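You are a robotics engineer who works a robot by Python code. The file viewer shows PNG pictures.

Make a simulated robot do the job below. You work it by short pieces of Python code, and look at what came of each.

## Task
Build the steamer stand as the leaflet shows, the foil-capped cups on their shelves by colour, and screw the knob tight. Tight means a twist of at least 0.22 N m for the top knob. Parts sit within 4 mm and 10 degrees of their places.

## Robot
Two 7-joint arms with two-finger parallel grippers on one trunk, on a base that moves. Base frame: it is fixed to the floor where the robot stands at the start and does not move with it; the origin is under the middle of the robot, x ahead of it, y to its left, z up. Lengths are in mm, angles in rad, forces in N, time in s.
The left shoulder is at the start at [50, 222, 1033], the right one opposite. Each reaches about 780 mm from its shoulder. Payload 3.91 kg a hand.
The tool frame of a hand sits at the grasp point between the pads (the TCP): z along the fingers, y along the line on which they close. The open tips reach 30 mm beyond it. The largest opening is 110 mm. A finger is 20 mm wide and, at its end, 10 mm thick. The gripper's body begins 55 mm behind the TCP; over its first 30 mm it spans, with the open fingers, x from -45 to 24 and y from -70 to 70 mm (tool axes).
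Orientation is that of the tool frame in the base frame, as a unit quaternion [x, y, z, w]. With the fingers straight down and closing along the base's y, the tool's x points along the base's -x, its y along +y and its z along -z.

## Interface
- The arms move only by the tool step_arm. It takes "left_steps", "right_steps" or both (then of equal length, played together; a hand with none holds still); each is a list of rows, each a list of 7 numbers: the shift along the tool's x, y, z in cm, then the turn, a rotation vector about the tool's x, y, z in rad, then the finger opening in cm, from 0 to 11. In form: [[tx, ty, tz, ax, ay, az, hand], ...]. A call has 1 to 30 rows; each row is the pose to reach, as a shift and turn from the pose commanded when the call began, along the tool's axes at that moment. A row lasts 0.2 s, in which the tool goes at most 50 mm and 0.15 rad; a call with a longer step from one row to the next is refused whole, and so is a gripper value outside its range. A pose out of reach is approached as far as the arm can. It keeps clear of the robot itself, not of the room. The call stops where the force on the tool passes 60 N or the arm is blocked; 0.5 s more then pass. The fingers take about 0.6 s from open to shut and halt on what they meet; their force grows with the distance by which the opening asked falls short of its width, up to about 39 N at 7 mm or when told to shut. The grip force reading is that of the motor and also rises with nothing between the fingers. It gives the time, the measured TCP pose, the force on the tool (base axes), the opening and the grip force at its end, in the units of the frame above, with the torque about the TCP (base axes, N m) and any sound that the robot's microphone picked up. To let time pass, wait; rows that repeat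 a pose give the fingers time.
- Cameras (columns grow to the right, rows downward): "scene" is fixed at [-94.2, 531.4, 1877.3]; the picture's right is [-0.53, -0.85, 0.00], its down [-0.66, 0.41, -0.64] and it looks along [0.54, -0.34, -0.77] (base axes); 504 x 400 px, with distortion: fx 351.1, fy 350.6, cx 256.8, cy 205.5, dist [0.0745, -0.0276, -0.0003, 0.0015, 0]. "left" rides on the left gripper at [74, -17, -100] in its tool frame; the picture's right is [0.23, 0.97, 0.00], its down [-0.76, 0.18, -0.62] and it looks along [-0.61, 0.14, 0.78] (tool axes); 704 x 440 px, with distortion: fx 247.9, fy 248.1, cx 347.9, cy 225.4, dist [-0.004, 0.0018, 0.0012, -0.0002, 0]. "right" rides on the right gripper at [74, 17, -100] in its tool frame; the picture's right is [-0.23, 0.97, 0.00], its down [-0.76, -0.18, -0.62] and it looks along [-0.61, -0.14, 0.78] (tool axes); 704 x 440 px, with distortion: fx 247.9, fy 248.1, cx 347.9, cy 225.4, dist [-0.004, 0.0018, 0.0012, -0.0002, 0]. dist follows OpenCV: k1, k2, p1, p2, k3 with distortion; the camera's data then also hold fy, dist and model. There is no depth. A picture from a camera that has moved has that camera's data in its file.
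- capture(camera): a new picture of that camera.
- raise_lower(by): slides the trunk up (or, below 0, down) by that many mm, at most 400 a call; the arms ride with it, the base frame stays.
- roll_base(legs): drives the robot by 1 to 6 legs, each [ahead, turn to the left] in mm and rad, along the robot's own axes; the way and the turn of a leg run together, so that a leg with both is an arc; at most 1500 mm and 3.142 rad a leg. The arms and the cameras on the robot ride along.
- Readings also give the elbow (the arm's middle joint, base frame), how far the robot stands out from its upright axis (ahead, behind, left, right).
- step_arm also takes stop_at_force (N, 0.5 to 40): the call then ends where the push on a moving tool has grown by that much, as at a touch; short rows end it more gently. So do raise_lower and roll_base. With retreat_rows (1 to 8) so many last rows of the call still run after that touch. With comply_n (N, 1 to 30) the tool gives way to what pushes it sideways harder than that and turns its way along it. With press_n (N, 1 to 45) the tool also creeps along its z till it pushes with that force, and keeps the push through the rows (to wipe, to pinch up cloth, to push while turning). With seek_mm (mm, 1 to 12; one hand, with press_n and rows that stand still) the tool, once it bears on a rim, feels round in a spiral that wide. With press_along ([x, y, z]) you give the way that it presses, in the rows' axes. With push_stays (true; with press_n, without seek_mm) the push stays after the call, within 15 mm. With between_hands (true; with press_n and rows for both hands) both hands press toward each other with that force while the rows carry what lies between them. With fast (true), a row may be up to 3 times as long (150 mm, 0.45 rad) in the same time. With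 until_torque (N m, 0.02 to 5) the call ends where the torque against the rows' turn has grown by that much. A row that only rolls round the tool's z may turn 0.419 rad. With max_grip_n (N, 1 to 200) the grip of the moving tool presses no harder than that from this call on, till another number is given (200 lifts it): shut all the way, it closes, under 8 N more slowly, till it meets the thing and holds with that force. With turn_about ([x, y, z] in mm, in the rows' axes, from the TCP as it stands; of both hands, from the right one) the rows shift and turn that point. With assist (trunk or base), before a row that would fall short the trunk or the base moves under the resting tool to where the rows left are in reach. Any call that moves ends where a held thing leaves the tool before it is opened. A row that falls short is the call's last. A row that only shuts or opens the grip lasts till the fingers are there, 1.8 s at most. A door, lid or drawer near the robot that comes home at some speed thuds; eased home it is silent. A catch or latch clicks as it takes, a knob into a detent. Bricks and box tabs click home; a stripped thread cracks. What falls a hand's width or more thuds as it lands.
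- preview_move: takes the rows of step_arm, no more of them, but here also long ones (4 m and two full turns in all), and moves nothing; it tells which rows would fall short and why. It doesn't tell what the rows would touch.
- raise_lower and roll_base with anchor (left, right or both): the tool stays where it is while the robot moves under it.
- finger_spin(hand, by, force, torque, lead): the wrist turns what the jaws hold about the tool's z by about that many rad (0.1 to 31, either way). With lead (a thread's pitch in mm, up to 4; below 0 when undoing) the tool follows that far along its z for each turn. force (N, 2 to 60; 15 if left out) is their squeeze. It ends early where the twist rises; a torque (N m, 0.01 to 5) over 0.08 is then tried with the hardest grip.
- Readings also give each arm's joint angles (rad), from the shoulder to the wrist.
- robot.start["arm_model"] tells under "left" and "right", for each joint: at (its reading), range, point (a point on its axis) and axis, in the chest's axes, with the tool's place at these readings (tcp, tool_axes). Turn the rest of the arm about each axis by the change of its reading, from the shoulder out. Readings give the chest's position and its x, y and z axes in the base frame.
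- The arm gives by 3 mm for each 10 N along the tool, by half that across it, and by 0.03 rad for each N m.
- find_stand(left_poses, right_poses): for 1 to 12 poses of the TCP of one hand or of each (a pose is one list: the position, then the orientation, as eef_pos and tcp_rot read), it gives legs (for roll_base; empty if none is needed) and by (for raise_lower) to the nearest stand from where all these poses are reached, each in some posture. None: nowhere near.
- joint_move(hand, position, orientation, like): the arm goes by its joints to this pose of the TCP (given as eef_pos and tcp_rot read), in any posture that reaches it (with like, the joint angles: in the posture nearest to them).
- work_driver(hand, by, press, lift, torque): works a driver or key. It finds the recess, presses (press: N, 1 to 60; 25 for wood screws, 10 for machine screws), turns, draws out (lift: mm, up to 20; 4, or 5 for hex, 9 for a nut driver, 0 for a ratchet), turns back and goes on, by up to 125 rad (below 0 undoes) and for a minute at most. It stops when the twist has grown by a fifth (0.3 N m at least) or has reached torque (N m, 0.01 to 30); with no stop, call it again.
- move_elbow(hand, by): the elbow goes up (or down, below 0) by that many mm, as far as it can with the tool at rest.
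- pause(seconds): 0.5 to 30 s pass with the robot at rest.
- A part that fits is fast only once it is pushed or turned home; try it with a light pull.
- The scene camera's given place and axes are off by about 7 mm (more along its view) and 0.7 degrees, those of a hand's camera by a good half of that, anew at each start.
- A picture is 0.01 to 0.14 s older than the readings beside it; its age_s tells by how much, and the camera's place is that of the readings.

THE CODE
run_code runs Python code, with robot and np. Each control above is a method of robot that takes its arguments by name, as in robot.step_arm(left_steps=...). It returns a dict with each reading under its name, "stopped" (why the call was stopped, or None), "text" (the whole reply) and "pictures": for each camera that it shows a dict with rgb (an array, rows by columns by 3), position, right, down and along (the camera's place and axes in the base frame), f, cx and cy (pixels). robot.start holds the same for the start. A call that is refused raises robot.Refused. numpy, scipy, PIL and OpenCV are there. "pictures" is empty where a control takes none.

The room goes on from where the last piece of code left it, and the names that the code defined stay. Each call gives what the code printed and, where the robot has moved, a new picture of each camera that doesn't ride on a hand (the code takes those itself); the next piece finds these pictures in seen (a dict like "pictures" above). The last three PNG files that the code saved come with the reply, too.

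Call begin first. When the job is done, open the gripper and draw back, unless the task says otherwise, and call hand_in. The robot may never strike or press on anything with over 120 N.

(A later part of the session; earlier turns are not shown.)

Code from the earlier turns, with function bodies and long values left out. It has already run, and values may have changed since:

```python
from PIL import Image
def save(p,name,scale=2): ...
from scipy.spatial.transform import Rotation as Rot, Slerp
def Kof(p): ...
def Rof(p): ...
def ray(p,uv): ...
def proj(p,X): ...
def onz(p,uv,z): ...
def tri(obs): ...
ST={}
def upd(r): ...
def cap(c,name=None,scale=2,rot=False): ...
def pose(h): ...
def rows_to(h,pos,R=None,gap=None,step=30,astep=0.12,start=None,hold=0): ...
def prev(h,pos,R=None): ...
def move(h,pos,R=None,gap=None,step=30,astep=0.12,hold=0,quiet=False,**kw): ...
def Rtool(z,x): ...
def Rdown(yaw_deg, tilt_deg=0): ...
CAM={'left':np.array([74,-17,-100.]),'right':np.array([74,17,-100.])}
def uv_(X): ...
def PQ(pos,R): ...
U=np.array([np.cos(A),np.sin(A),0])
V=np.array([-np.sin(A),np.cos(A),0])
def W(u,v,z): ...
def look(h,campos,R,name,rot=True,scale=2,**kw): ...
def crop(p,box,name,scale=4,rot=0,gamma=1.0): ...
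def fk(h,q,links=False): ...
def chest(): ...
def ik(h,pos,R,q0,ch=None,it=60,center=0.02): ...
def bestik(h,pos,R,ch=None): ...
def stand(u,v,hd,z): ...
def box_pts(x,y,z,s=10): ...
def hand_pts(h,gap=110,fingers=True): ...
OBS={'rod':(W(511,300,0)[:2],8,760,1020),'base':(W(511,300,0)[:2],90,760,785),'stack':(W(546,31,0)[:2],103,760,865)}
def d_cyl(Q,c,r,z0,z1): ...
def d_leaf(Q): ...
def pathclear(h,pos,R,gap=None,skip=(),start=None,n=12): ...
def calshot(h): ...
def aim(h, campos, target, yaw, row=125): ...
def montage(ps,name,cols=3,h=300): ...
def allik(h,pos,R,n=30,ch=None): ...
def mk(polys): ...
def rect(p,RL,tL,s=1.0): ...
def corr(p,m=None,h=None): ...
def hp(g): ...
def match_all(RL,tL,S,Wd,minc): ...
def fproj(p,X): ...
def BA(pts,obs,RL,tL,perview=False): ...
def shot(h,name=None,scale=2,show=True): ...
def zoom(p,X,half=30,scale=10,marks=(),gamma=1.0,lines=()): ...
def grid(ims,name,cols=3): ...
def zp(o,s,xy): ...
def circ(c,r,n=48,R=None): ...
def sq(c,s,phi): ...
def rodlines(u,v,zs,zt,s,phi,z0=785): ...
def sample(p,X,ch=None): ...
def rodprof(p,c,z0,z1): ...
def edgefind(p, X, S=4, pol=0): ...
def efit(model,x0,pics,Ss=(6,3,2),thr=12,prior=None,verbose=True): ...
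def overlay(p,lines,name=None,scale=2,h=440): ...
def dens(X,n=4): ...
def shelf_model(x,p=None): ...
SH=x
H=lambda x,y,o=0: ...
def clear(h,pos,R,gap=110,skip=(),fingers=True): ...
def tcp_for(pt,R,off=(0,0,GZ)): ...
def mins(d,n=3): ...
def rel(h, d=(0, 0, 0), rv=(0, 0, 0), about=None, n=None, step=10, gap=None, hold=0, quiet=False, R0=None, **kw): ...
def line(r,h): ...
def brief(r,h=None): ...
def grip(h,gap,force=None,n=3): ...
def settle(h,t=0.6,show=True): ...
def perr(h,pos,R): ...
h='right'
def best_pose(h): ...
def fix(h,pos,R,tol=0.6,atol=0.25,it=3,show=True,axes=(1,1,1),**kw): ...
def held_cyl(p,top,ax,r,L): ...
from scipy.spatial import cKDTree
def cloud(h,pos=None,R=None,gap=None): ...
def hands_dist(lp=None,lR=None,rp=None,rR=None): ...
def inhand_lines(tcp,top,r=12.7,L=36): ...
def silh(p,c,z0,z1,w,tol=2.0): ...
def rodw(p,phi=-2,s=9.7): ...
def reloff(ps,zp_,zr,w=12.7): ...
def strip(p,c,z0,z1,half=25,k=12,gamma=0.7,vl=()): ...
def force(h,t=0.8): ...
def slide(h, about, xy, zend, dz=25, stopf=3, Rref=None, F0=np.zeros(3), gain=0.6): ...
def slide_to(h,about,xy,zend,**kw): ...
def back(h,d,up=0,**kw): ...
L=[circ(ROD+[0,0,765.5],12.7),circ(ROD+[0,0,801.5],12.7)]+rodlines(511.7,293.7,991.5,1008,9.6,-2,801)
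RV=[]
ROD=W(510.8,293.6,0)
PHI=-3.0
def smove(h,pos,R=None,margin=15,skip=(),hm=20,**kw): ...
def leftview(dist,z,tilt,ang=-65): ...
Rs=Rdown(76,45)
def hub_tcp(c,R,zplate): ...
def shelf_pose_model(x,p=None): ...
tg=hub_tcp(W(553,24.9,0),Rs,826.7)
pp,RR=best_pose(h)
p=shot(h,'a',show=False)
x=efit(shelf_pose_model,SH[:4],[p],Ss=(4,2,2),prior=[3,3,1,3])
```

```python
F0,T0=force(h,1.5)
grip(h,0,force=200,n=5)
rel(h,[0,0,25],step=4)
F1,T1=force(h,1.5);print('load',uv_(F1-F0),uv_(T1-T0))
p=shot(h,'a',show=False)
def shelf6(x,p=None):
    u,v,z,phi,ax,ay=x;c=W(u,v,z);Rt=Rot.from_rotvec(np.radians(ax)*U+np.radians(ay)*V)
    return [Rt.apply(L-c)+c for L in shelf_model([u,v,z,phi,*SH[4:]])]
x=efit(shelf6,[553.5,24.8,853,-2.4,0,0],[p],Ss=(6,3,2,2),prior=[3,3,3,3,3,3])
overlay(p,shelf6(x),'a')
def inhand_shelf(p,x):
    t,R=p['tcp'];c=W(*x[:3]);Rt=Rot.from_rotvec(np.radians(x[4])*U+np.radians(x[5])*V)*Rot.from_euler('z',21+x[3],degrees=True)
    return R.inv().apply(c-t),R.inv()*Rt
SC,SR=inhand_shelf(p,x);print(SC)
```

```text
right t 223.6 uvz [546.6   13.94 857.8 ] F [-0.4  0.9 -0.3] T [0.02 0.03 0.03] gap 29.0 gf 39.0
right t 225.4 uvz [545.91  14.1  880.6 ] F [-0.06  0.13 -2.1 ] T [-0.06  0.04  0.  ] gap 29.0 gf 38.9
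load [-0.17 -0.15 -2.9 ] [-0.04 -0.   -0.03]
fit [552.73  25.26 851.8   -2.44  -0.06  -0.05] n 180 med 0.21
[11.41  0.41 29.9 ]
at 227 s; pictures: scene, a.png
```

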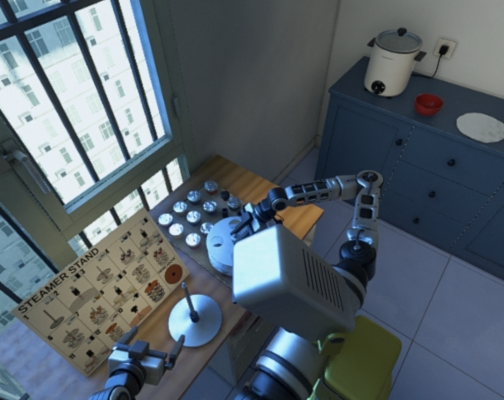

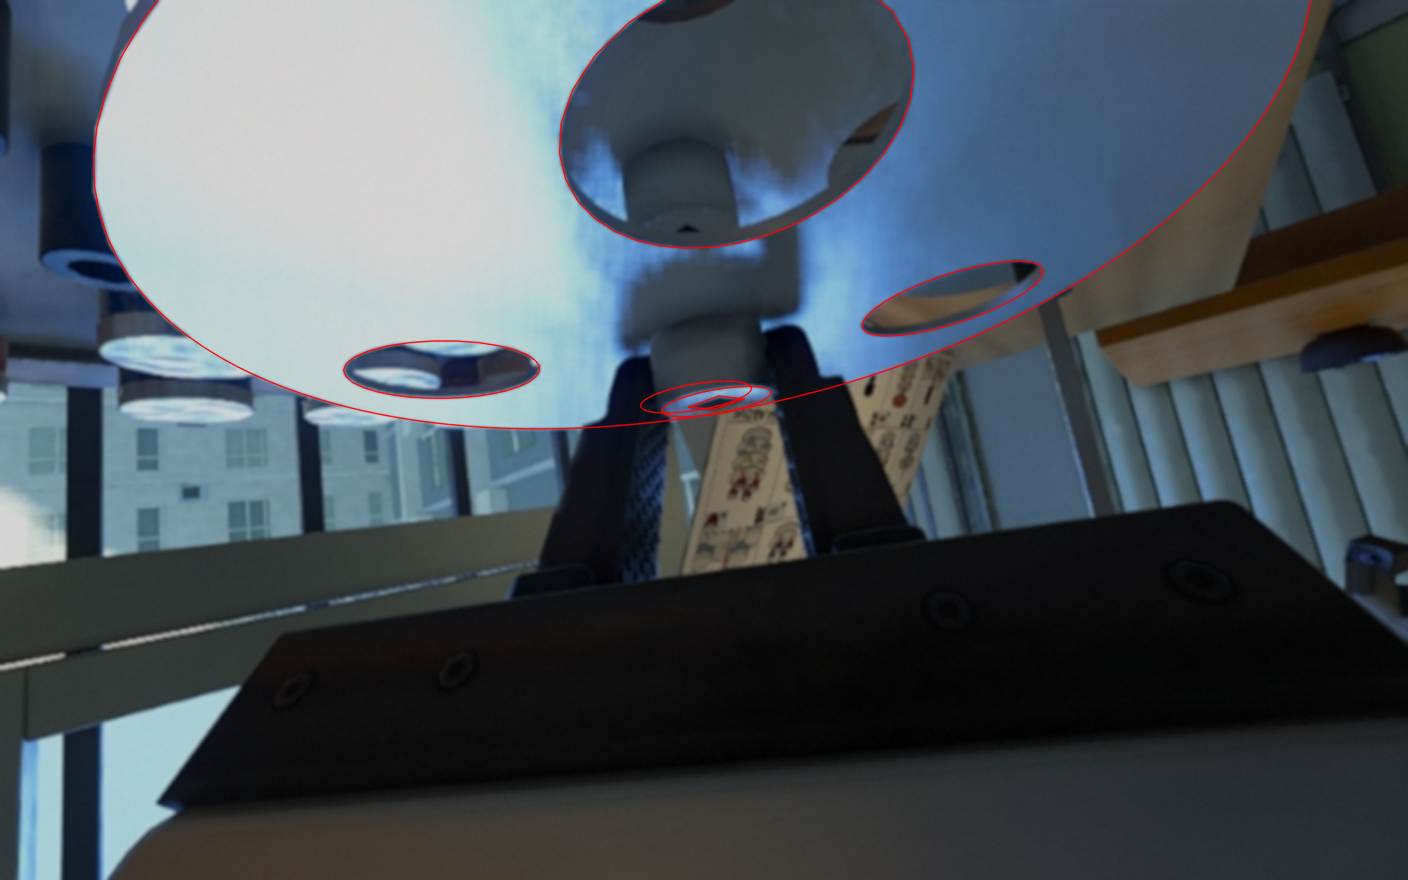

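```python
def shelf_tcp(c,phi,SC,SR):
    Rw=Rot.from_euler('z',21+phi,degrees=True);R=Rw*SR.inv();return np.array(c)-R.apply(SC),R
t,R=shelf_tcp(W(540,60,1050),-2.4,SC,SR)
rel(h,[0,0,60],step=15,quiet=True)
smove(h,t,R,quiet=True,step=20)
t,R=shelf_tcp(ROD+[0,0,1045],PHI,SC,SR)
smove(h,t,R,quiet=True,step=20)
t,R=shelf_tcp(ROD+[0,0,1020],PHI,SC,SR)
settle(h,0.5,False);pp,RR=best_pose(h);rel(h,t-pp,(R*RR.inv()).as_rotvec(),step=5,stop_at_force=4)
def shelf_now(h='right'):
    p=shot(h);t,R=p['tcp'];c=uv_(t+R.apply(SC));Rw=R*SR
    yaw=np.degrees(np.arctan2(*Rw.apply([1,0,0])[[1,0]]))-21;n=uv_(Rw.apply([0,0,1.]))
    return p,np.array([*c,yaw,np.degrees(-n[1]),np.degrees(n[0])])
settle(h)
pr,x0=shelf_now();print(x0)
x=efit(shelf6,x0,[pr],Ss=(3,2,2),prior=[2,2,2,2,2,2])
pl=shot('left','b',show=False)
L=shelf6(x)+rodlines(510.8,293.6,991.5,1008,9.6,PHI,900)
overlay(pr,L,'a',h=300);overlay(pl,L,'b',h=330)
```

```text
right t 235.4 uvz [ 502.91  282.97 1049.4 ] F [ 0.08 -0.35 -1.9 ] T [ 0.02  0.05 -0.04] gap 29.0 gf 39.3
right t 236.0 uvz [ 503.17  283.08 1049.8 ] F [-0.3   0.33 -3.2 ] T [-0.04  0.03  0.01] gap 29.0 gf 38.9
[ 510.39  293.39 1021.14   -2.89   -0.22    0.05]
fit [ 510.35  293.41 1021.15   -2.84   -0.22    0.02] n 184 med 0.17
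at 236 s; pictures: scene, a.png, b.png
```

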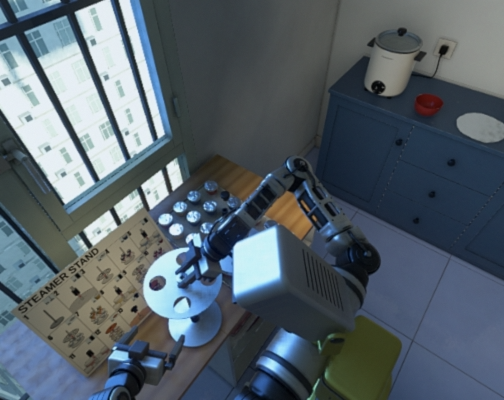

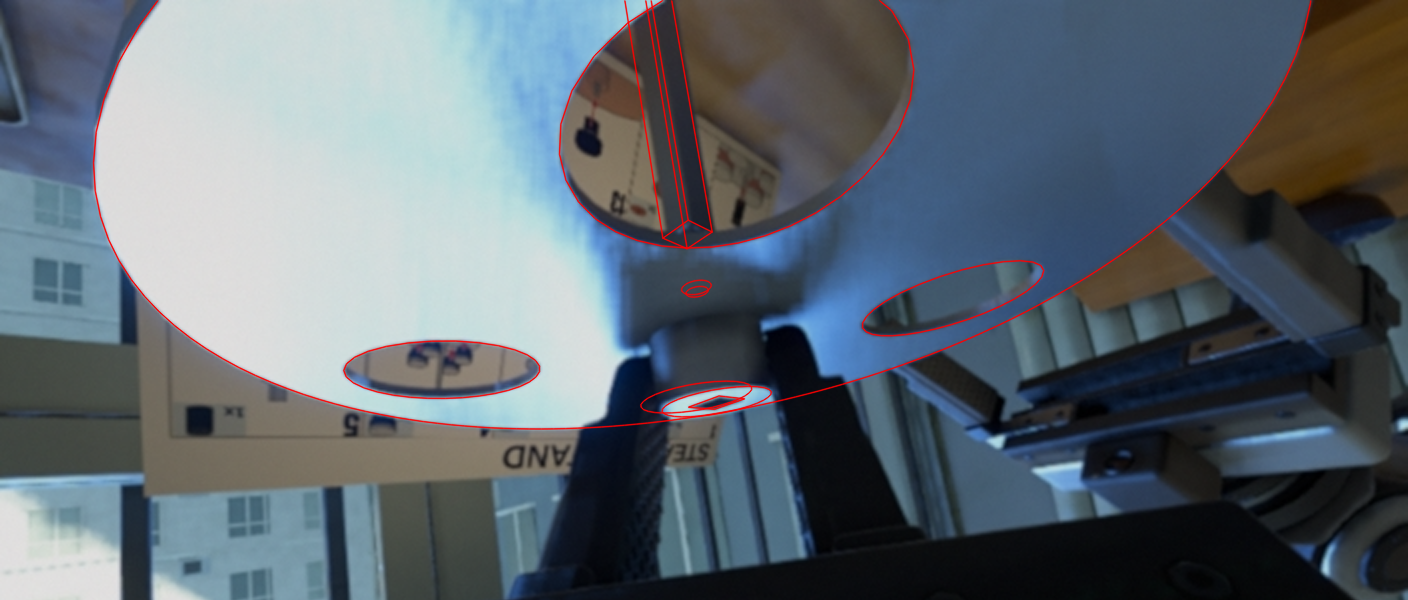

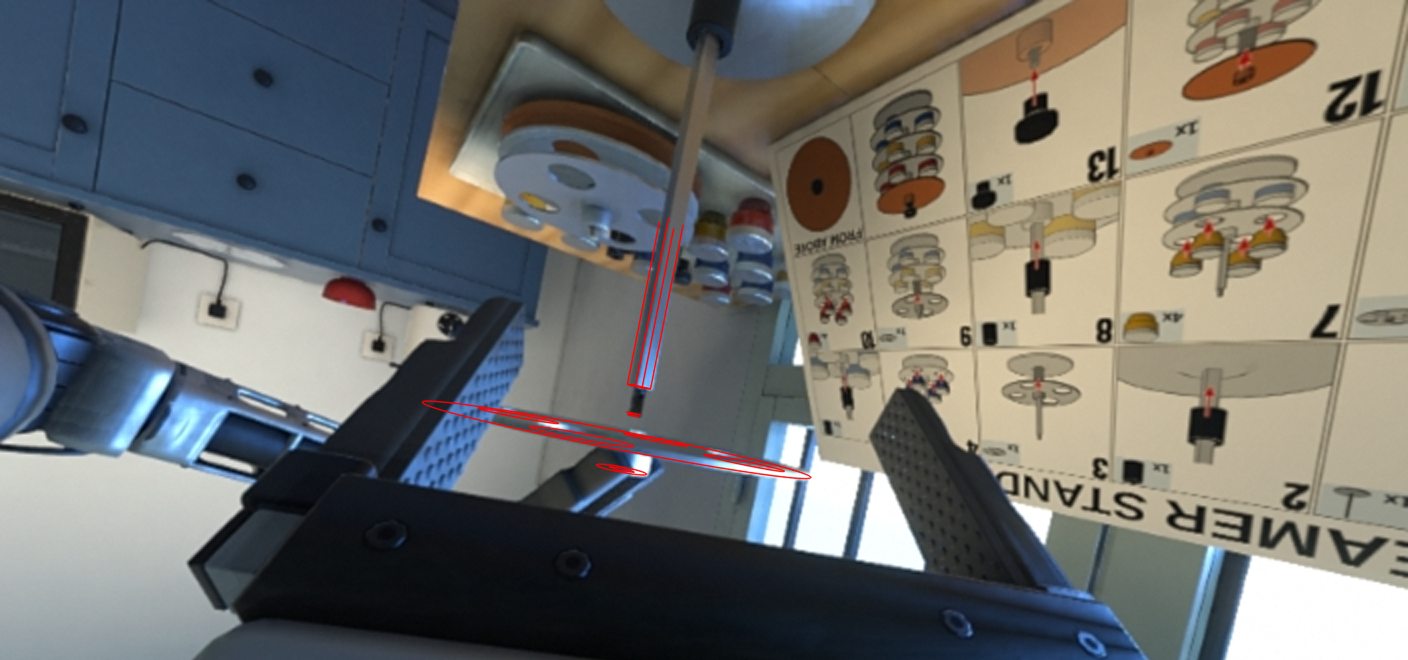

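```python
def shelf_off(pr,pl,x,zr_r,zr_l,show=True):
    c=W(*x[:3]);n1,o1,w1=silh(pr,ROD,*zr_r,rodw(pr,PHI),1.8);n2,o2,w2=silh(pl,ROD,*zr_l,rodw(pl,PHI),1.8)
    print('right: part',round((c-ROD)@n1,2),'rod',round(o1,2),round(w1,2),'| left: part(by right arm)',round((c-ROD)@n2,2),'rod',round(o2,2),round(w2,2))
    return n1,n2
n1,n2=shelf_off(pr,pl,x,(960,982),(960,985))
o=(W(*x[:3])-ROD)@n2
a=strip(pr,ROD,955,1050,vl=(-rodw(pr),rodw(pr)),k=10);b=strip(pl,ROD,955,1050,half=25,k=10,vl=(o-15,o+15,-rodw(pl),rodw(pl)))
Dd=np.linalg.norm((ROD-pl['position'])[:2]);ext=102.25/np.sqrt(1-(102.25/Dd)**2)
c_=strip(pl,ROD,955,1050,half=120,k=10,vl=(o+ext,o-ext))
Image.fromarray(np.hstack([a,b,c_[:,:300],c_[:,-300:]])).save('m.png')
```

```text
right: part 0.21 rod 0.96 6.43 | left: part(by right arm) -0.49 rod 1.22 6.67
at 236 s; pictures: m.png
```

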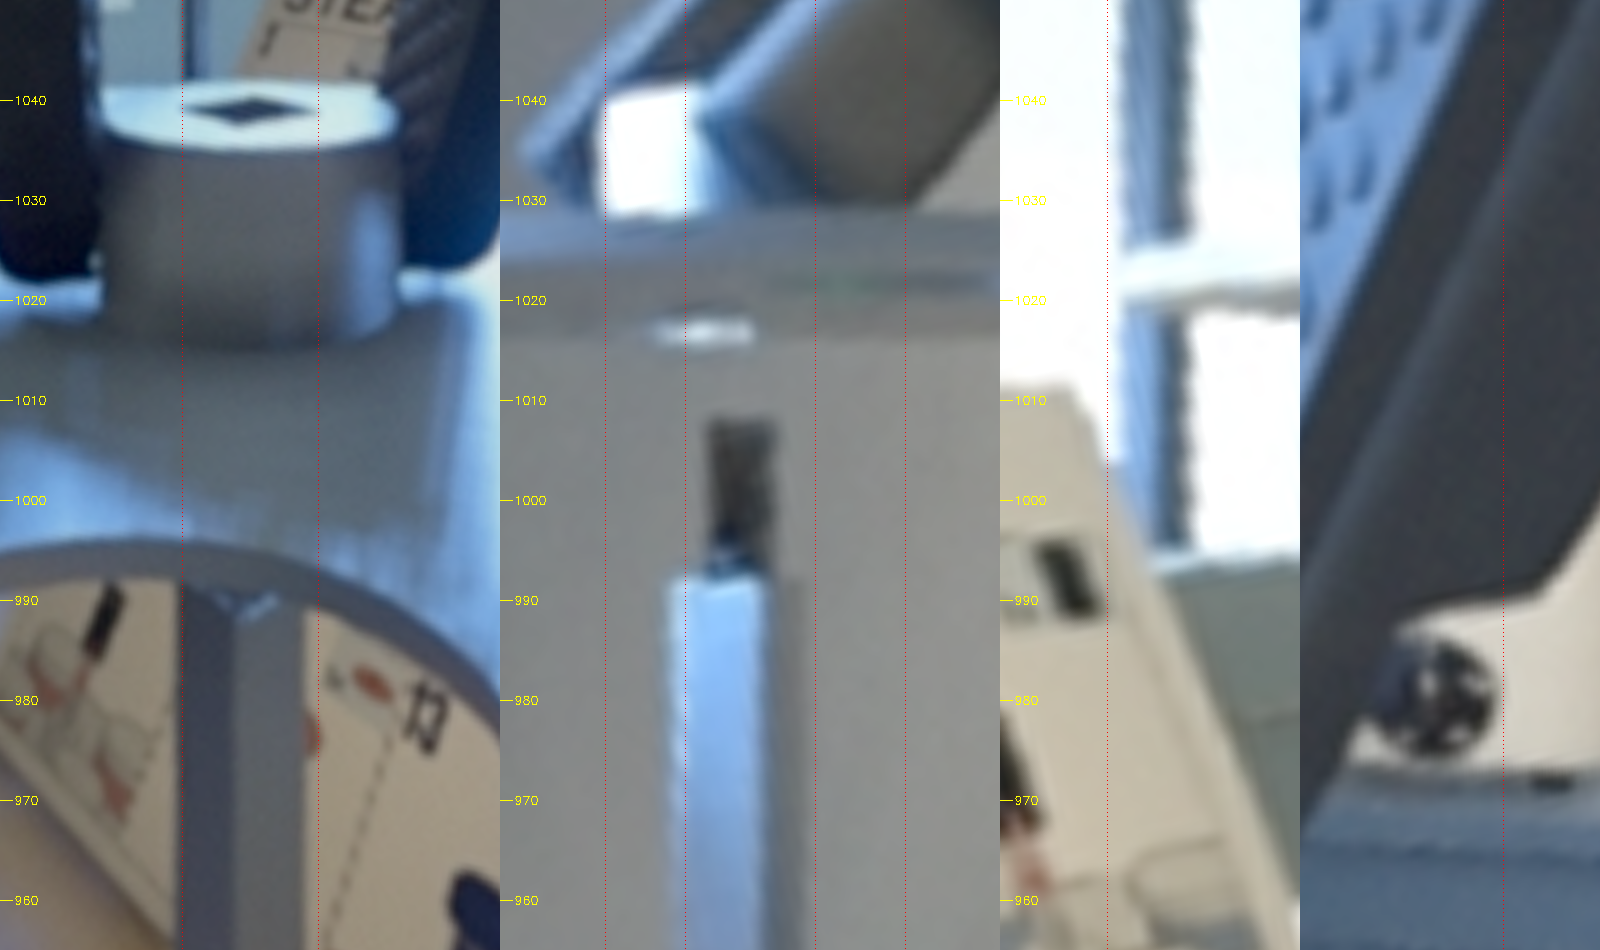

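```python
def lat(n1,a,n2,b): return np.r_[np.linalg.solve([n1[:2],n2[:2]],[a,b]),0]
d=lat(n1,0.8,n2,0.9);print(uv_(d))
F0,T0=force(h,1.5);print(uv_(F0))
rel(h,d+[0,0,-5],step=3,stop_at_force=3)
def shelf_check(zoff=(62,38),name='m'):
    settle(h,0.8)
    pr,x0=shelf_now();x=efit(shelf6,x0,[pr],Ss=(3,2,2),prior=[2,2,2,2,2,2]);pl=shot('left')
    z=x[2];n1,n2=shelf_off(pr,pl,x,(z-zoff[0],z-zoff[1]),(min(z-50,960),min(z-20,985)))
    o=(W(*x[:3])-ROD)@n2;o1=(W(*x[:3])-ROD)@n1
    Image.fromarray(np.hstack([strip(pr,ROD,z-65,z+30,vl=(o1-rodw(pr),o1+rodw(pr),o1-15,o1+15),k=10),strip(pl,ROD,z-65,z+30,half=25,k=10,vl=(o-15,o+15,o-rodw(pl),o+rodw(pl)))])).save(name+'.png')
    return x,n1,n2
x,n1,n2=shelf_check()
```

```text
[0.27 1.52 0.  ]
[-0.19  0.61 -2.7 ]
right t 238.2 uvz [ 503.85  284.86 1044.3 ] F [-1.03 -0.46 -1.6 ] T [-0.03  0.04 -0.01] gap 29.0 gf 38.8
right t 239.0 uvz [ 503.85  284.86 1044.5 ] F [-0.06 -0.73 -3.1 ] T [-0.01  0.01  0.  ] gap 29.0 gf 39.5
fit [ 510.91  295.03 1016.02   -2.87   -0.2     0.03] n 184 med 0.17
right: part 0.87 rod 0.27 6.45 | left: part(by right arm) 0.72 rod 1.18 6.65
at 239 s; pictures: scene, m.png
```

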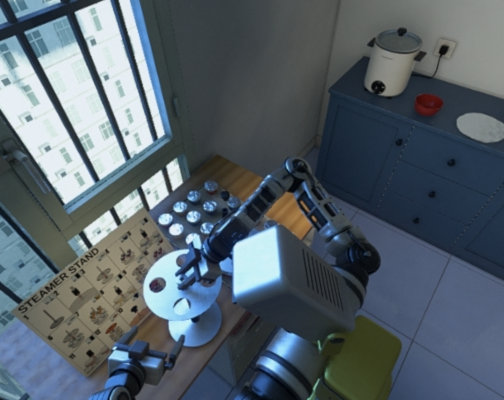

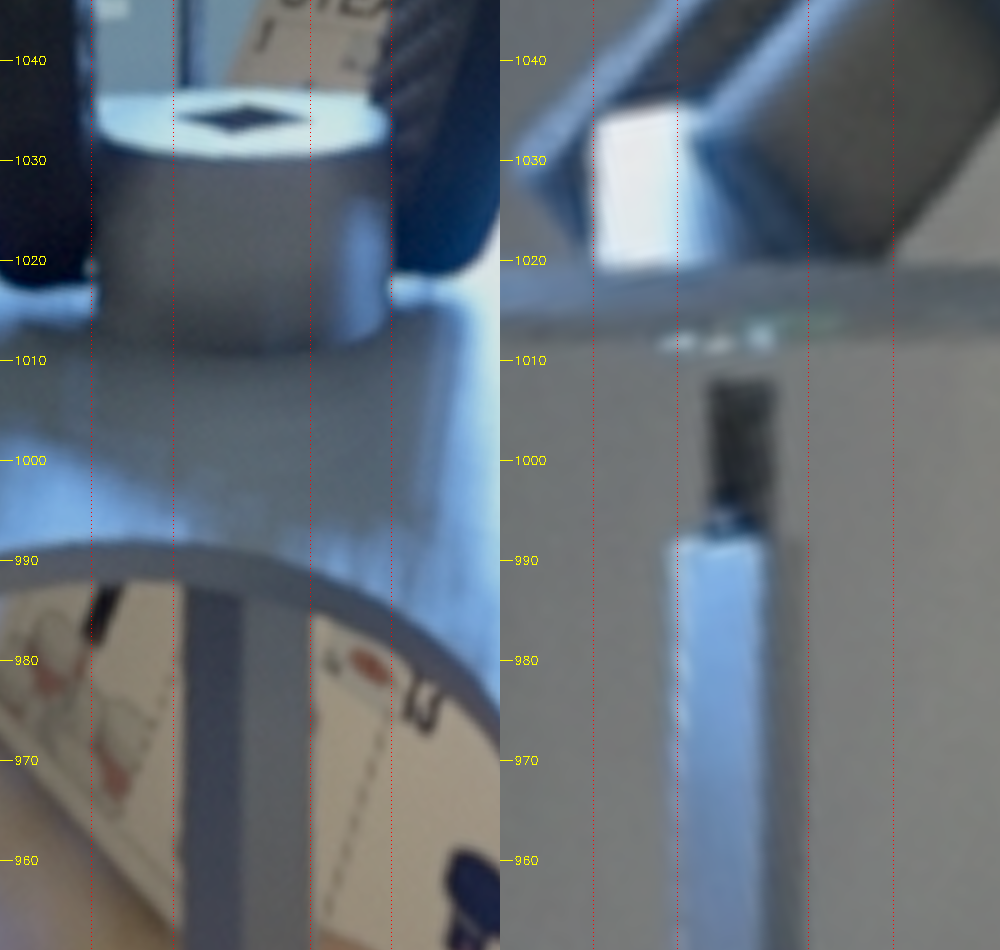

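```python
rel(h,lat(n1,-0.45,n2,0.25)+[0,0,-2],step=2,stop_at_force=3)
rel(h,[0,0,-15],step=1.5,stop_at_force=3)
x,n1,n2=shelf_check()
```

```text
right t 239.8 uvz [ 502.88  283.73 1043.5 ] F [-0.89 -0.09 -1.1 ] T [-0.01  0.05 -0.02] gap 29.0 gf 38.6
right t 242.2 uvz [ 504.19  284.62 1028.6 ] F [-0.37 -0.4  -3.4 ] T [-0.05 -0.    0.04] gap 29.0 gf 38.9
right t 243.0 uvz [ 504.04  284.79 1028.6 ] F [-0.9   0.45 -1.9 ] T [-0.    0.04  0.03] gap 29.0 gf 39.0
fit [511.16 295.45 999.4   -2.9   -0.14   0.02] n 189 med 0.19
right: part 0.96 rod 1.24 6.43 | left: part(by right arm) 1.13 rod 1.1 6.61
at 243 s; pictures: scene, m.png
```

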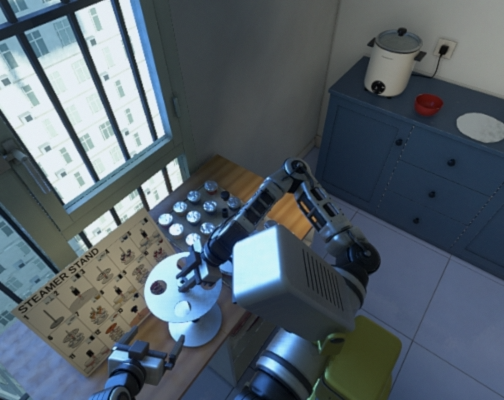

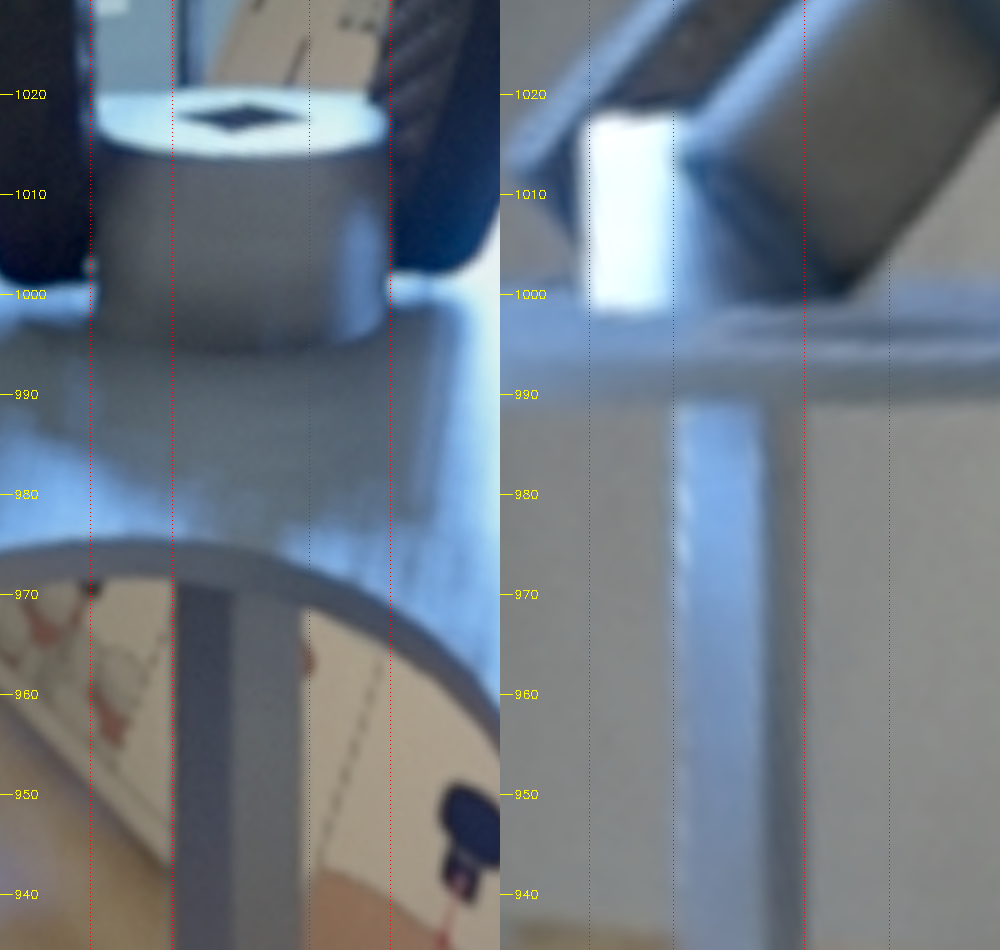

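```python
rel(h,lat(n1,0.15,n2,0)+[0,0,-20],step=1.5,stop_at_force=4)
x,n1,n2=shelf_check()
```

```text
right t 246.2 uvz [ 504.04  284.25 1007.9 ] F [-0.04 -0.09 -1.4 ] T [-0.06  0.03  0.01] gap 29.0 gf 38.7
right t 247.0 uvz [ 504.04  284.25 1007.9 ] F [-0.76 -0.03 -3.5 ] T [-0.02  0.02  0.03] gap 29.0 gf 39.6
fit [510.77 295.15 979.15  -2.88  -0.2    0.04] n 177 med 0.17
right: part 1.06 rod 1.02 6.48 | left: part(by right arm) 0.64 rod 0.97 6.48
at 247 s; pictures: scene, m.png
```

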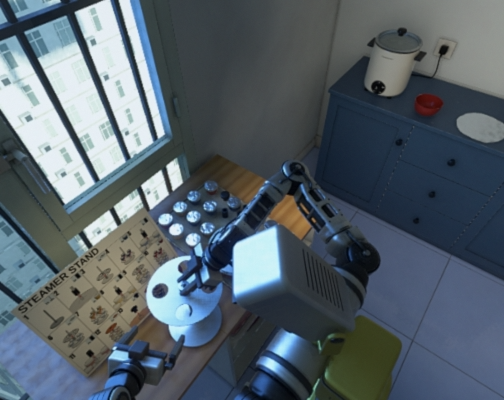

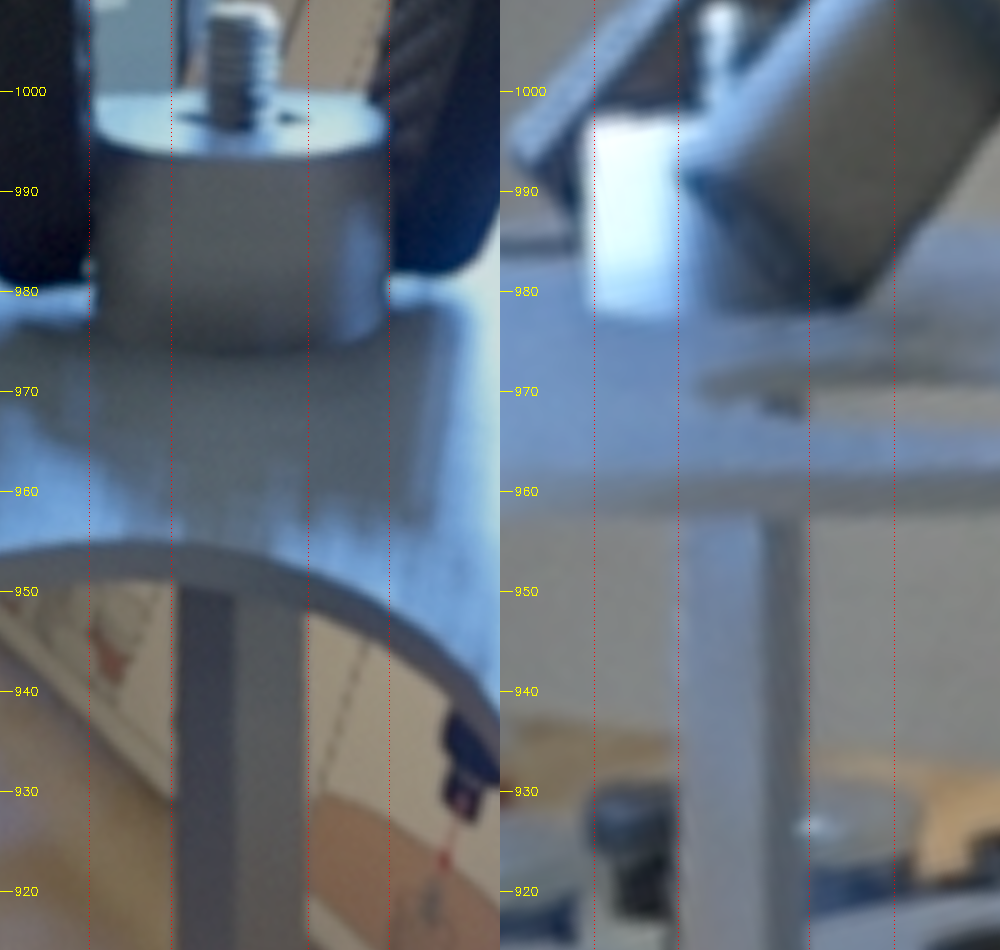

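```python
OBS['stack']=(OBS['stack'][0],103,760,825)
F0=np.array([0,0,-2.7])
_,Rref=shelf_tcp(ROD,PHI,SC,SR)
ok=slide_to(h,SC,W(510.8,295.0,0),813,Rref=Rref,stopf=5,F0=F0,dz=22)
print(ok,mins(clear(h,*pose(h),29,fingers=False)))
if ok:
    r=rel(h,[0,0,-14],step=1.5,stop_at_force=4);settle(h,1)
    print(shelf_now()[1])
pr=shot('right','a');pl=shot('left','b')
```

```text
z 979.1 e [-0.   -0.15] F [-0.11 -0.28 -0.2 ] T [-0.03  0.02  0.01]
 z 956.2 e [-0.94  0.31] F [-0.36 -0.93 -0.4 ] T [-0.02 -0.   -0.01]
 z 934.2 e [-0.14 -0.08] F [ 0.3  -0.33  0.1 ] T [-0.04  0.01  0.01]
 z 913.6 e [-0.42 -0.02] F [ 0.52 -0.31  0.  ] T [-0.07  0.01  0.01]
 z 889.9 e [-0.15 -0.48] F [0.05 0.41 0.2 ] T [-0.04  0.01  0.01]
 z 868.3 e [0.22 0.36] F [-0.59 -0.42  0.4 ] T [-0.05  0.05  0.  ]
 z 847.4 e [-0.51  0.28] F [-0.35 -0.08 -0.6 ] T [-0.01  0.01 -0.03]
 z 824.2 e [1.12 0.37] F [ 2.42 -0.39  0.2 ] T [-0.01 -0.04 -0.01]
right t 262.7 uvz [503.86 284.32 847.8 ] F [ 0.45 -0.5  -3.  ] T [-0.03 -0.01  0.  ] gap 29.0 gf 39.2
  > stopped in row 3 (right hand): the force on the tool changed by as much as was asked; the commanded pose now lies on the row's line, as far along as the tool got
force stays [ 1.6 -2.9 -0.3]
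False [(10.4, 'rod'), (79.6, 'stack'), (87.7, 'table')]
at 263 s; pictures: scene, a.png, b.png
```

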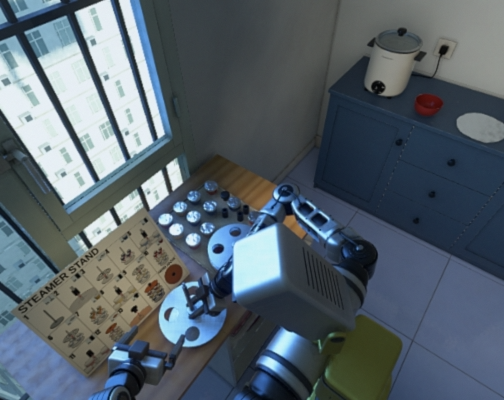

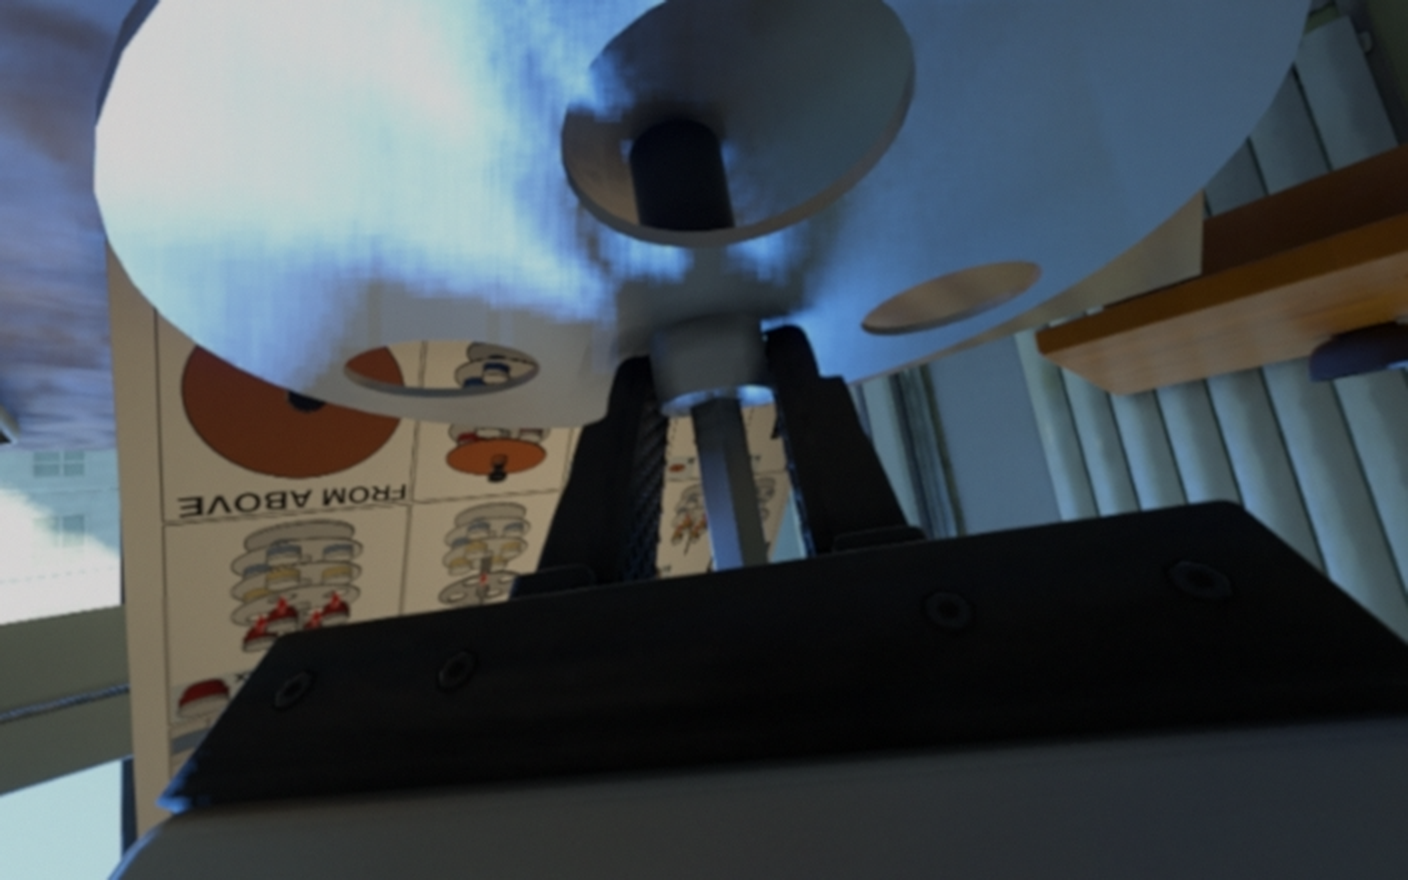

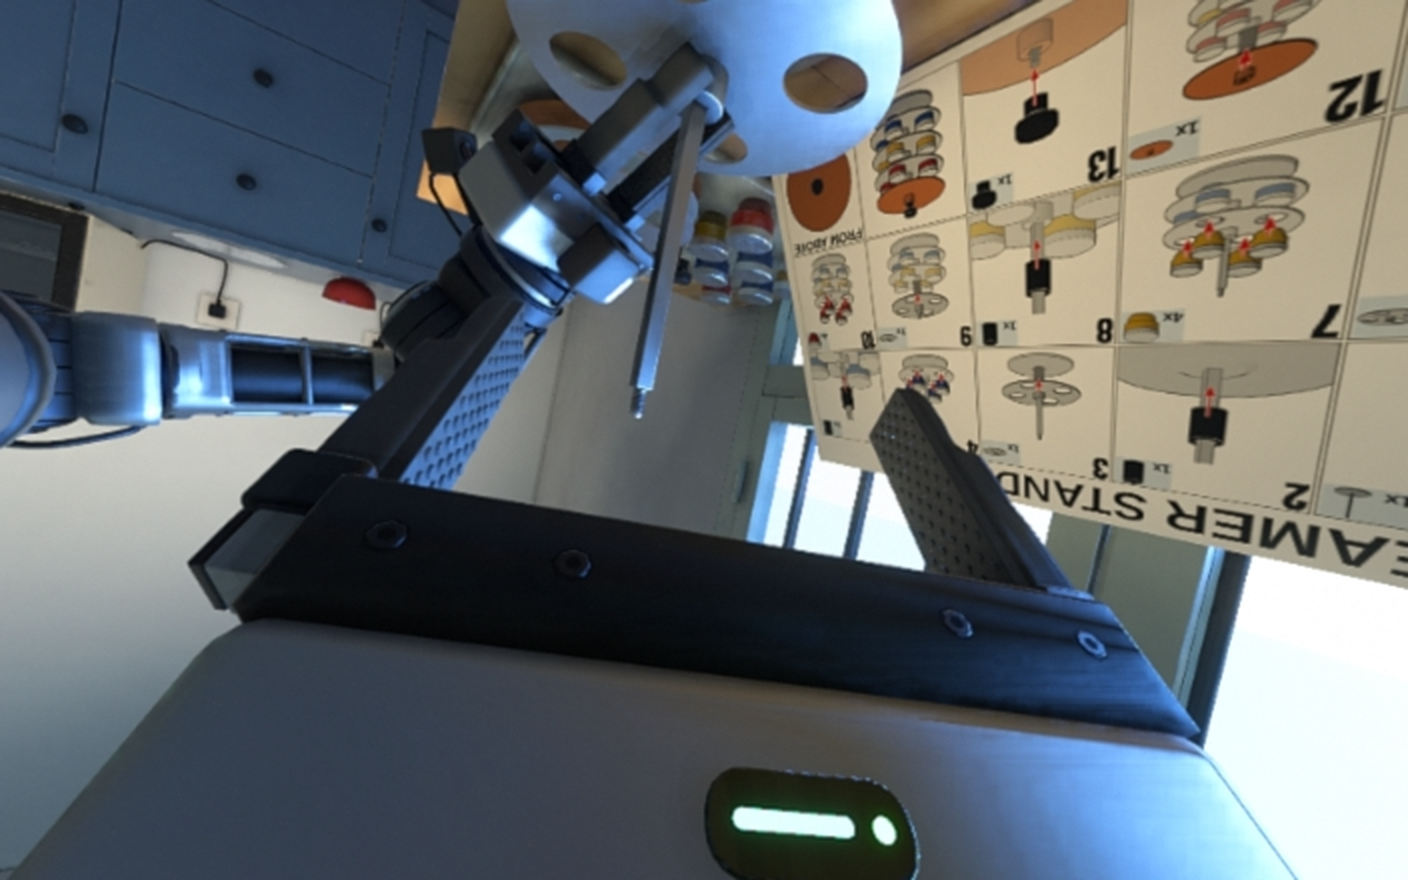

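```python
def seat(h,about,zexp,F0,maxd=None,stopf=4):
    for i in range(6):
        F,T=force(h,0.8);F=F-F0;pp,RR=best_pose(h);z=(pp+RR.apply(about))[2]
        print(' z',round(z,1),'F',uv_(F))
        if i>0 and (z<zexp+1.8): return z
        lat_=np.r_[F[:2],0]*0.18 if np.linalg.norm(F[:2])>1 else np.zeros(3)
        rel(h,lat_+[0,0,-(z-zexp+3)],step=1.5,stop_at_force=stopf,quiet=True)
    return z
z=seat(h,SC,804.5,F0)
pr=shot('right','a')
```

```text
z 819.7 F [ 1.73 -3.02  0.4 ]
right t 265.5 uvz [503.59 284.74 846.  ] F [ 1.1 -1.6 -2.3] T [-0.03  0.    0.  ] gap 29.0 gf 39.1
  > stopped in row 4 (right hand): the force on the tool changed by as much as was asked; the commanded pose now lies on the row's line, as far along as the tool got
 z 816.8 F [ 0.21 -0.29  0.1 ]
right t 269.3 uvz [502.54 283.11 832.9 ] F [ 0.99 -0.49  0.7 ] T [ 0.   -0.02  0.01] gap 29.0 gf 39.4
  > stopped in row 11 (right hand): the force on the tool changed by as much as was asked; the commanded pose now lies on the row's line, as far along as the tool got
 z 804.1 F [-0.04  0.45  2.2 ]
at 270 s; pictures: scene, a.png
```

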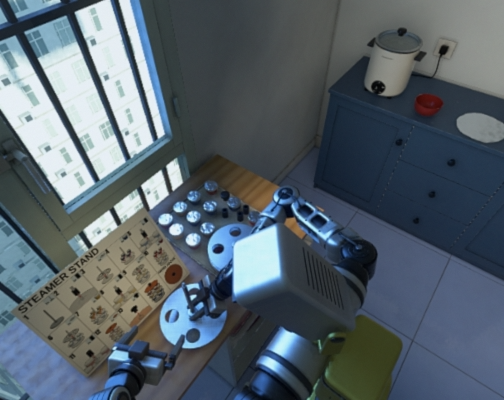

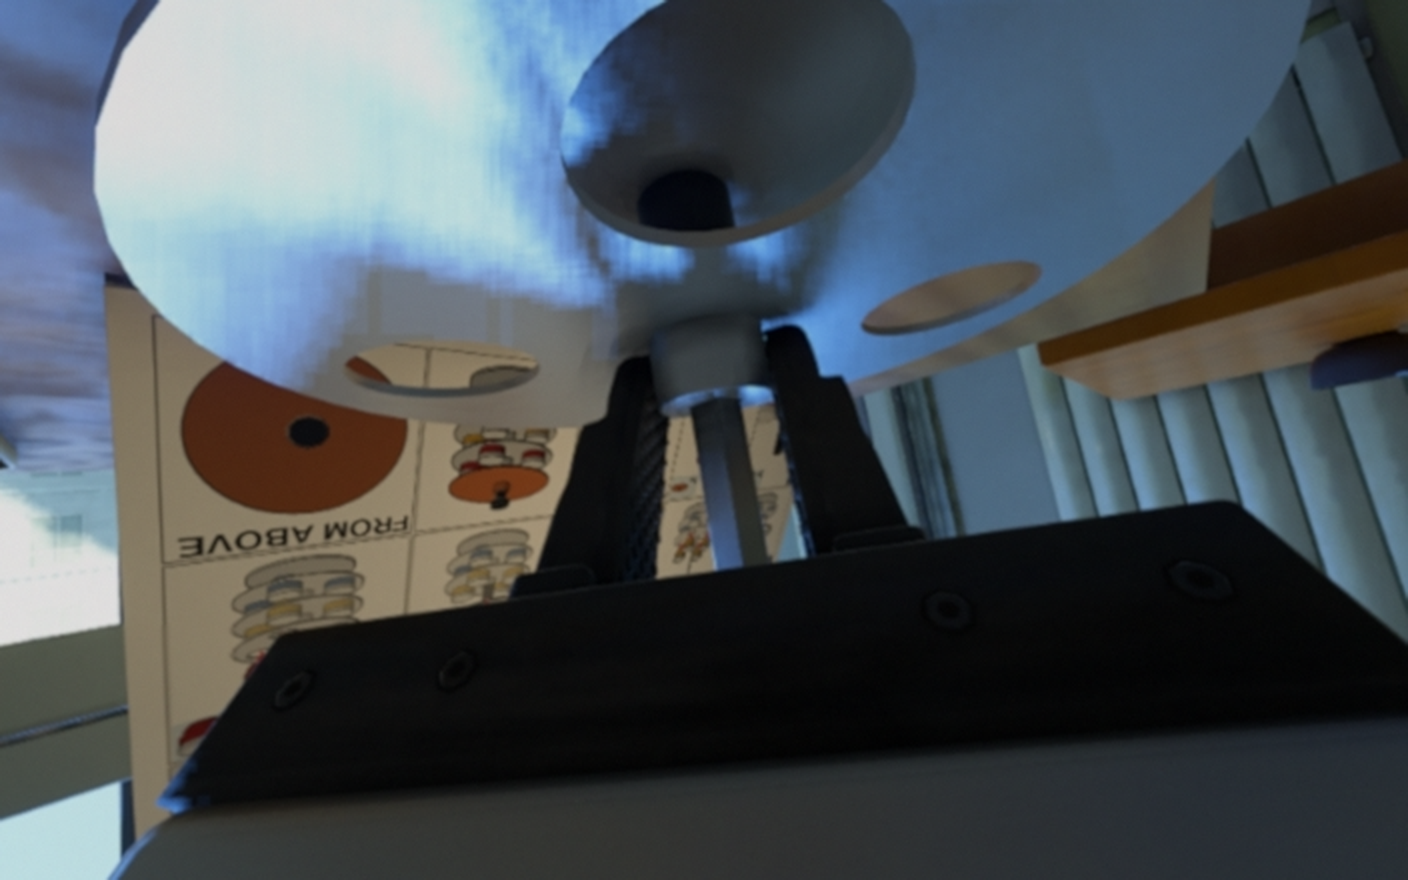

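```python
grip(h,4.6,n=4)
back(h,70,up=30)
settle(h);p=shot(h,'a',show=False)
x=efit(shelf6,[510.5,294,804.2,-3,0,0],[p],Ss=(4,2,2),prior=[3,3,3,3,3,3])
overlay(p,shelf6(x),'a',h=300)
S1=x
def camera_pts(h):
    s=1 if h=='right' else -1
    Rm=np.array([[-0.23*s,0.97,0],[-0.76,-0.18*s,-0.62],[-0.61,-0.14*s,0.78]]).T
    return box_pts((-23,23),(-23,23),(-28,4),8)@Rm.T+CAM[h]
_HP={}
def hand_pts(h,gap=110,fingers=True):
    key=(h,round(gap),fingers)
    if key in _HP: return _HP[key]
    L=[box_pts((-45,24),(-70,70),(-85,-55)),box_pts((-45,45),(-55,55),(-230,-85),15),camera_pts(h)]
    if fingers:
        for s in (-1,1):
            a,b=sorted((s*gap/2,s*(gap/2+10)));L.append(box_pts((-10,10),(a,b),(10,30),5))
            a,b=sorted((s*gap/2,s*(gap/2+18)));L.append(box_pts((-10,10),(a,b),(-55,10),6))
    _HP[key]=np.vstack(L);return _HP[key]
def armclear(h,q,ch=None):
    c,Rc=chest() if ch is None else ch
    t,Rt,pts,axs=fk(h,q,True);pts=pts@Rc.T+c
    Q=np.vstack([np.linspace(pts[1],pts[3],10),np.linspace(pts[3],pts[5],14)])
    d={k:d_cyl(Q,*v).min()-50 for k,v in OBS.items()};d['leaf']=d_leaf(Q).min()-50
    k=min(d,key=d.get);return round(float(d[k]),0),k
def cup_tcp(c,ztop,R,depth=19):
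    z=R.apply([0,0,1.]);xx=R.apply([1.,0,0]);s=1 if xx[2]<0 else -1
    low=(30*z+10*s*xx)[2]
    mid=18*z;ax=np.array([c[0],c[1],0])-mid*[1,1,0]
    return ax+[0,0,ztop-depth-low]
def hole(k,S): 
    a=np.radians(S[3]+45+90*k);return W(S[0]+66.3*np.cos(a),S[1]+66.3*np.sin(a),S[2])
OBS['stand']=(ROD[:2],103,750,804.5);OBS['hub']=(ROD[:2],15,750,823)
q0=ST['right_joint angles']
for k in range(4):
    out=[]
    for tilt in (-35,-25,0,20,30,40):
        for a in range(-60,200,15):
            R=Rdown(21+a,tilt);t=cup_tcp(hole(k,S1),828,R)
            c=mins(clear(h,t,R,64,skip=['stand']),1)[0]
            if c[0]<12: continue
            o=ik(h,t,R,q0,it=40)
            if o[1]>2: continue
            out.append((tilt,a,c,round(float(o[2]),2),armclear(h,o[0])))
    print('hole',k)
    for o in out:
        if o[4][0]>15 and o[3]>0.1: print('  ',o)
```

```text
right t 271.2 uvz [502.48 283.24 832.8 ] F [-0.17 -0.15 -0.7 ] T [-0.01  0.01 -0.02] gap 45.9 gf 0.1
right t 273.0 uvz [473.91 244.83 913.7 ] F [-0.3  -1.06  0.1 ] T [-0.02 -0.02  0.  ] gap 45.9 gf 0.1
right t 273.6 uvz [474.3 245.  913.6] F [-0.27 -0.43  0.1 ] T [-0.02  0.02  0.  ] gap 45.9 gf 0.1
fit [510.79 295.21 804.77  -3.31   0.04   0.04] n 202 med 0.14
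hole 0
hole 1
   (-35, 180, (15.4, 'hub'), 0.15, (77.0, 'rod'))
   (20, -15, (27.3, 'hub'), 0.15, (44.0, 'rod'))
   (20, 0, (16.9, 'hub'), 0.21, (47.0, 'rod'))
   (30, 0, (15.8, 'hub'), 0.17, (68.0, 'rod'))
   (40, 0, (15.1, 'hub'), 0.13, (85.0, 'rod'))
hole 2
   (-35, 180, (19.4, 'hub'), 0.39, (113.0, 'rod'))
   (-35, 195, (28.9, 'hub'), 0.31, (122.0, 'rod'))
   (-25, 180, (20.4, 'hub'), 0.46, (86.0, 'rod'))
   (-25, 195, (22.9, 'rod'), 0.4, (91.0, 'rod'))
   (20, 0, (21.0, 'hub'), 0.49, (70.0, 'rod'))
   (20, 15, (30.5, 'hub'), 0.46, (75.0, 'rod'))
   (20, 30, (38.8, 'rod'), 0.43, (78.0, 'rod'))
   (20, 45, (40.0, 'rod'), 0.42, (79.0, 'rod'))
   (20, 60, (34.2, 'hub'), 0.44, (77.0, 'rod'))
   (20, 75, (25.4, 'hub'), 0.48, (73.0, 'rod'))
   (20, 90, (14.9, 'hub'), 0.54, (66.0, 'rod'))
   (30, 0, (19.9, 'hub'), 0.43, (100.0, 'rod'))
   (30, 15, (29.3, 'hub'), 0.35, (107.0, 'rod'))
   (30, 30, (38.3, 'hub'), 0.31, (111.0, 'rod'))
   (30, 45, (42.0, 'base'), 0.3, (111.0, 'rod'))
   (30, 60, (33.0, 'hub'), 0.33, (109.0, 'rod'))
   (30, 75, (24.2, 'hub'), 0.39, (104.0, 'rod'))
   (30, 90, (13.8, 'hub'), 0.48, (97.0, 'rod'))
   (40, 0, (19.1, 'hub'), 0.36, (123.0, 'rod'))
   (40, 15, (28.6, 'hub'), 0.28, (136.0, 'rod'))
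   (40, 30, (37.7, 'hub'), 0.22, (130.0, 'stack'))
   (40, 45, (41.6, 'hub'), 0.21, (109.0, 'stack'))
   (40, 60, (32.3, 'hub'), 0.24, (108.0, 'stack'))
   (40, 75, (23.5, 'hub'), 0.33, (108.0, 'stack'))
   (40, 90, (13.1, 'hub'), 0.44, (108.0, 'stack'))
hole 3
   (-35, -60, (36.6, 'hub'), 0.66, (104.0, 'leaf'))
   (-35, -45, (35.8, 'rod'), 0.53, (81.0, 'leaf'))
   (-35, -30, (33.7, 'hub'), 0.41, (64.0, 'leaf'))
   (-35, -15, (25.0, 'hub'), 0.29, (54.0, 'leaf'))
   (-35, 0, (14.6, 'hub'), 0.17, (51.0, 'leaf'))
   (-25, -60, (13.6, 'rod'), 0.68, (94.0, 'rod'))
   (20, 90, (19.5, 'hub'), 0.74, (69.0, 'rod'))
   (20, 105, (29.2, 'hub'), 0.71, (75.0, 'rod'))
   (20, 120, (38.1, 'hub'), 0.65, (78.0, 'rod'))
   (20, 135, (39.8, 'rod'), 0.59, (79.0, 'rod'))
   (20, 150, (35.2, 'hub'), 0.52, (77.0, 'rod'))
   (20, 165, (26.5, 'hub'), 0.46, (73.0, 'rod'))
   (20, 180, (16.2, 'hub'), 0.38, (65.0, 'rod'))
   (30, 90, (18.3, 'hub'), 0.84, (100.0, 'rod'))
   (30, 105, (28.1, 'hub'), 0.78, (106.0, 'rod'))
   (30, 120, (37.0, 'hub'), 0.66, (110.0, 'rod'))
   (30, 135, (42.0, 'base'), 0.55, (94.0, 'leaf'))
   (30, 150, (23.5, 'leaf'), 0.45, (80.0, 'leaf'))
   (40, 90, (16.1, 'stack'), 0.82, (107.0, 'stack'))
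   (40, 105, (16.1, 'stack'), 0.82, (96.0, 'stack'))
   (40, 120, (20.2, 'stack'), 0.63, (96.0, 'leaf'))
   (40, 135, (27.3, 'stack'), 0.49, (68.0, 'leaf'))
at 274 s; pictures: scene, a.png
```

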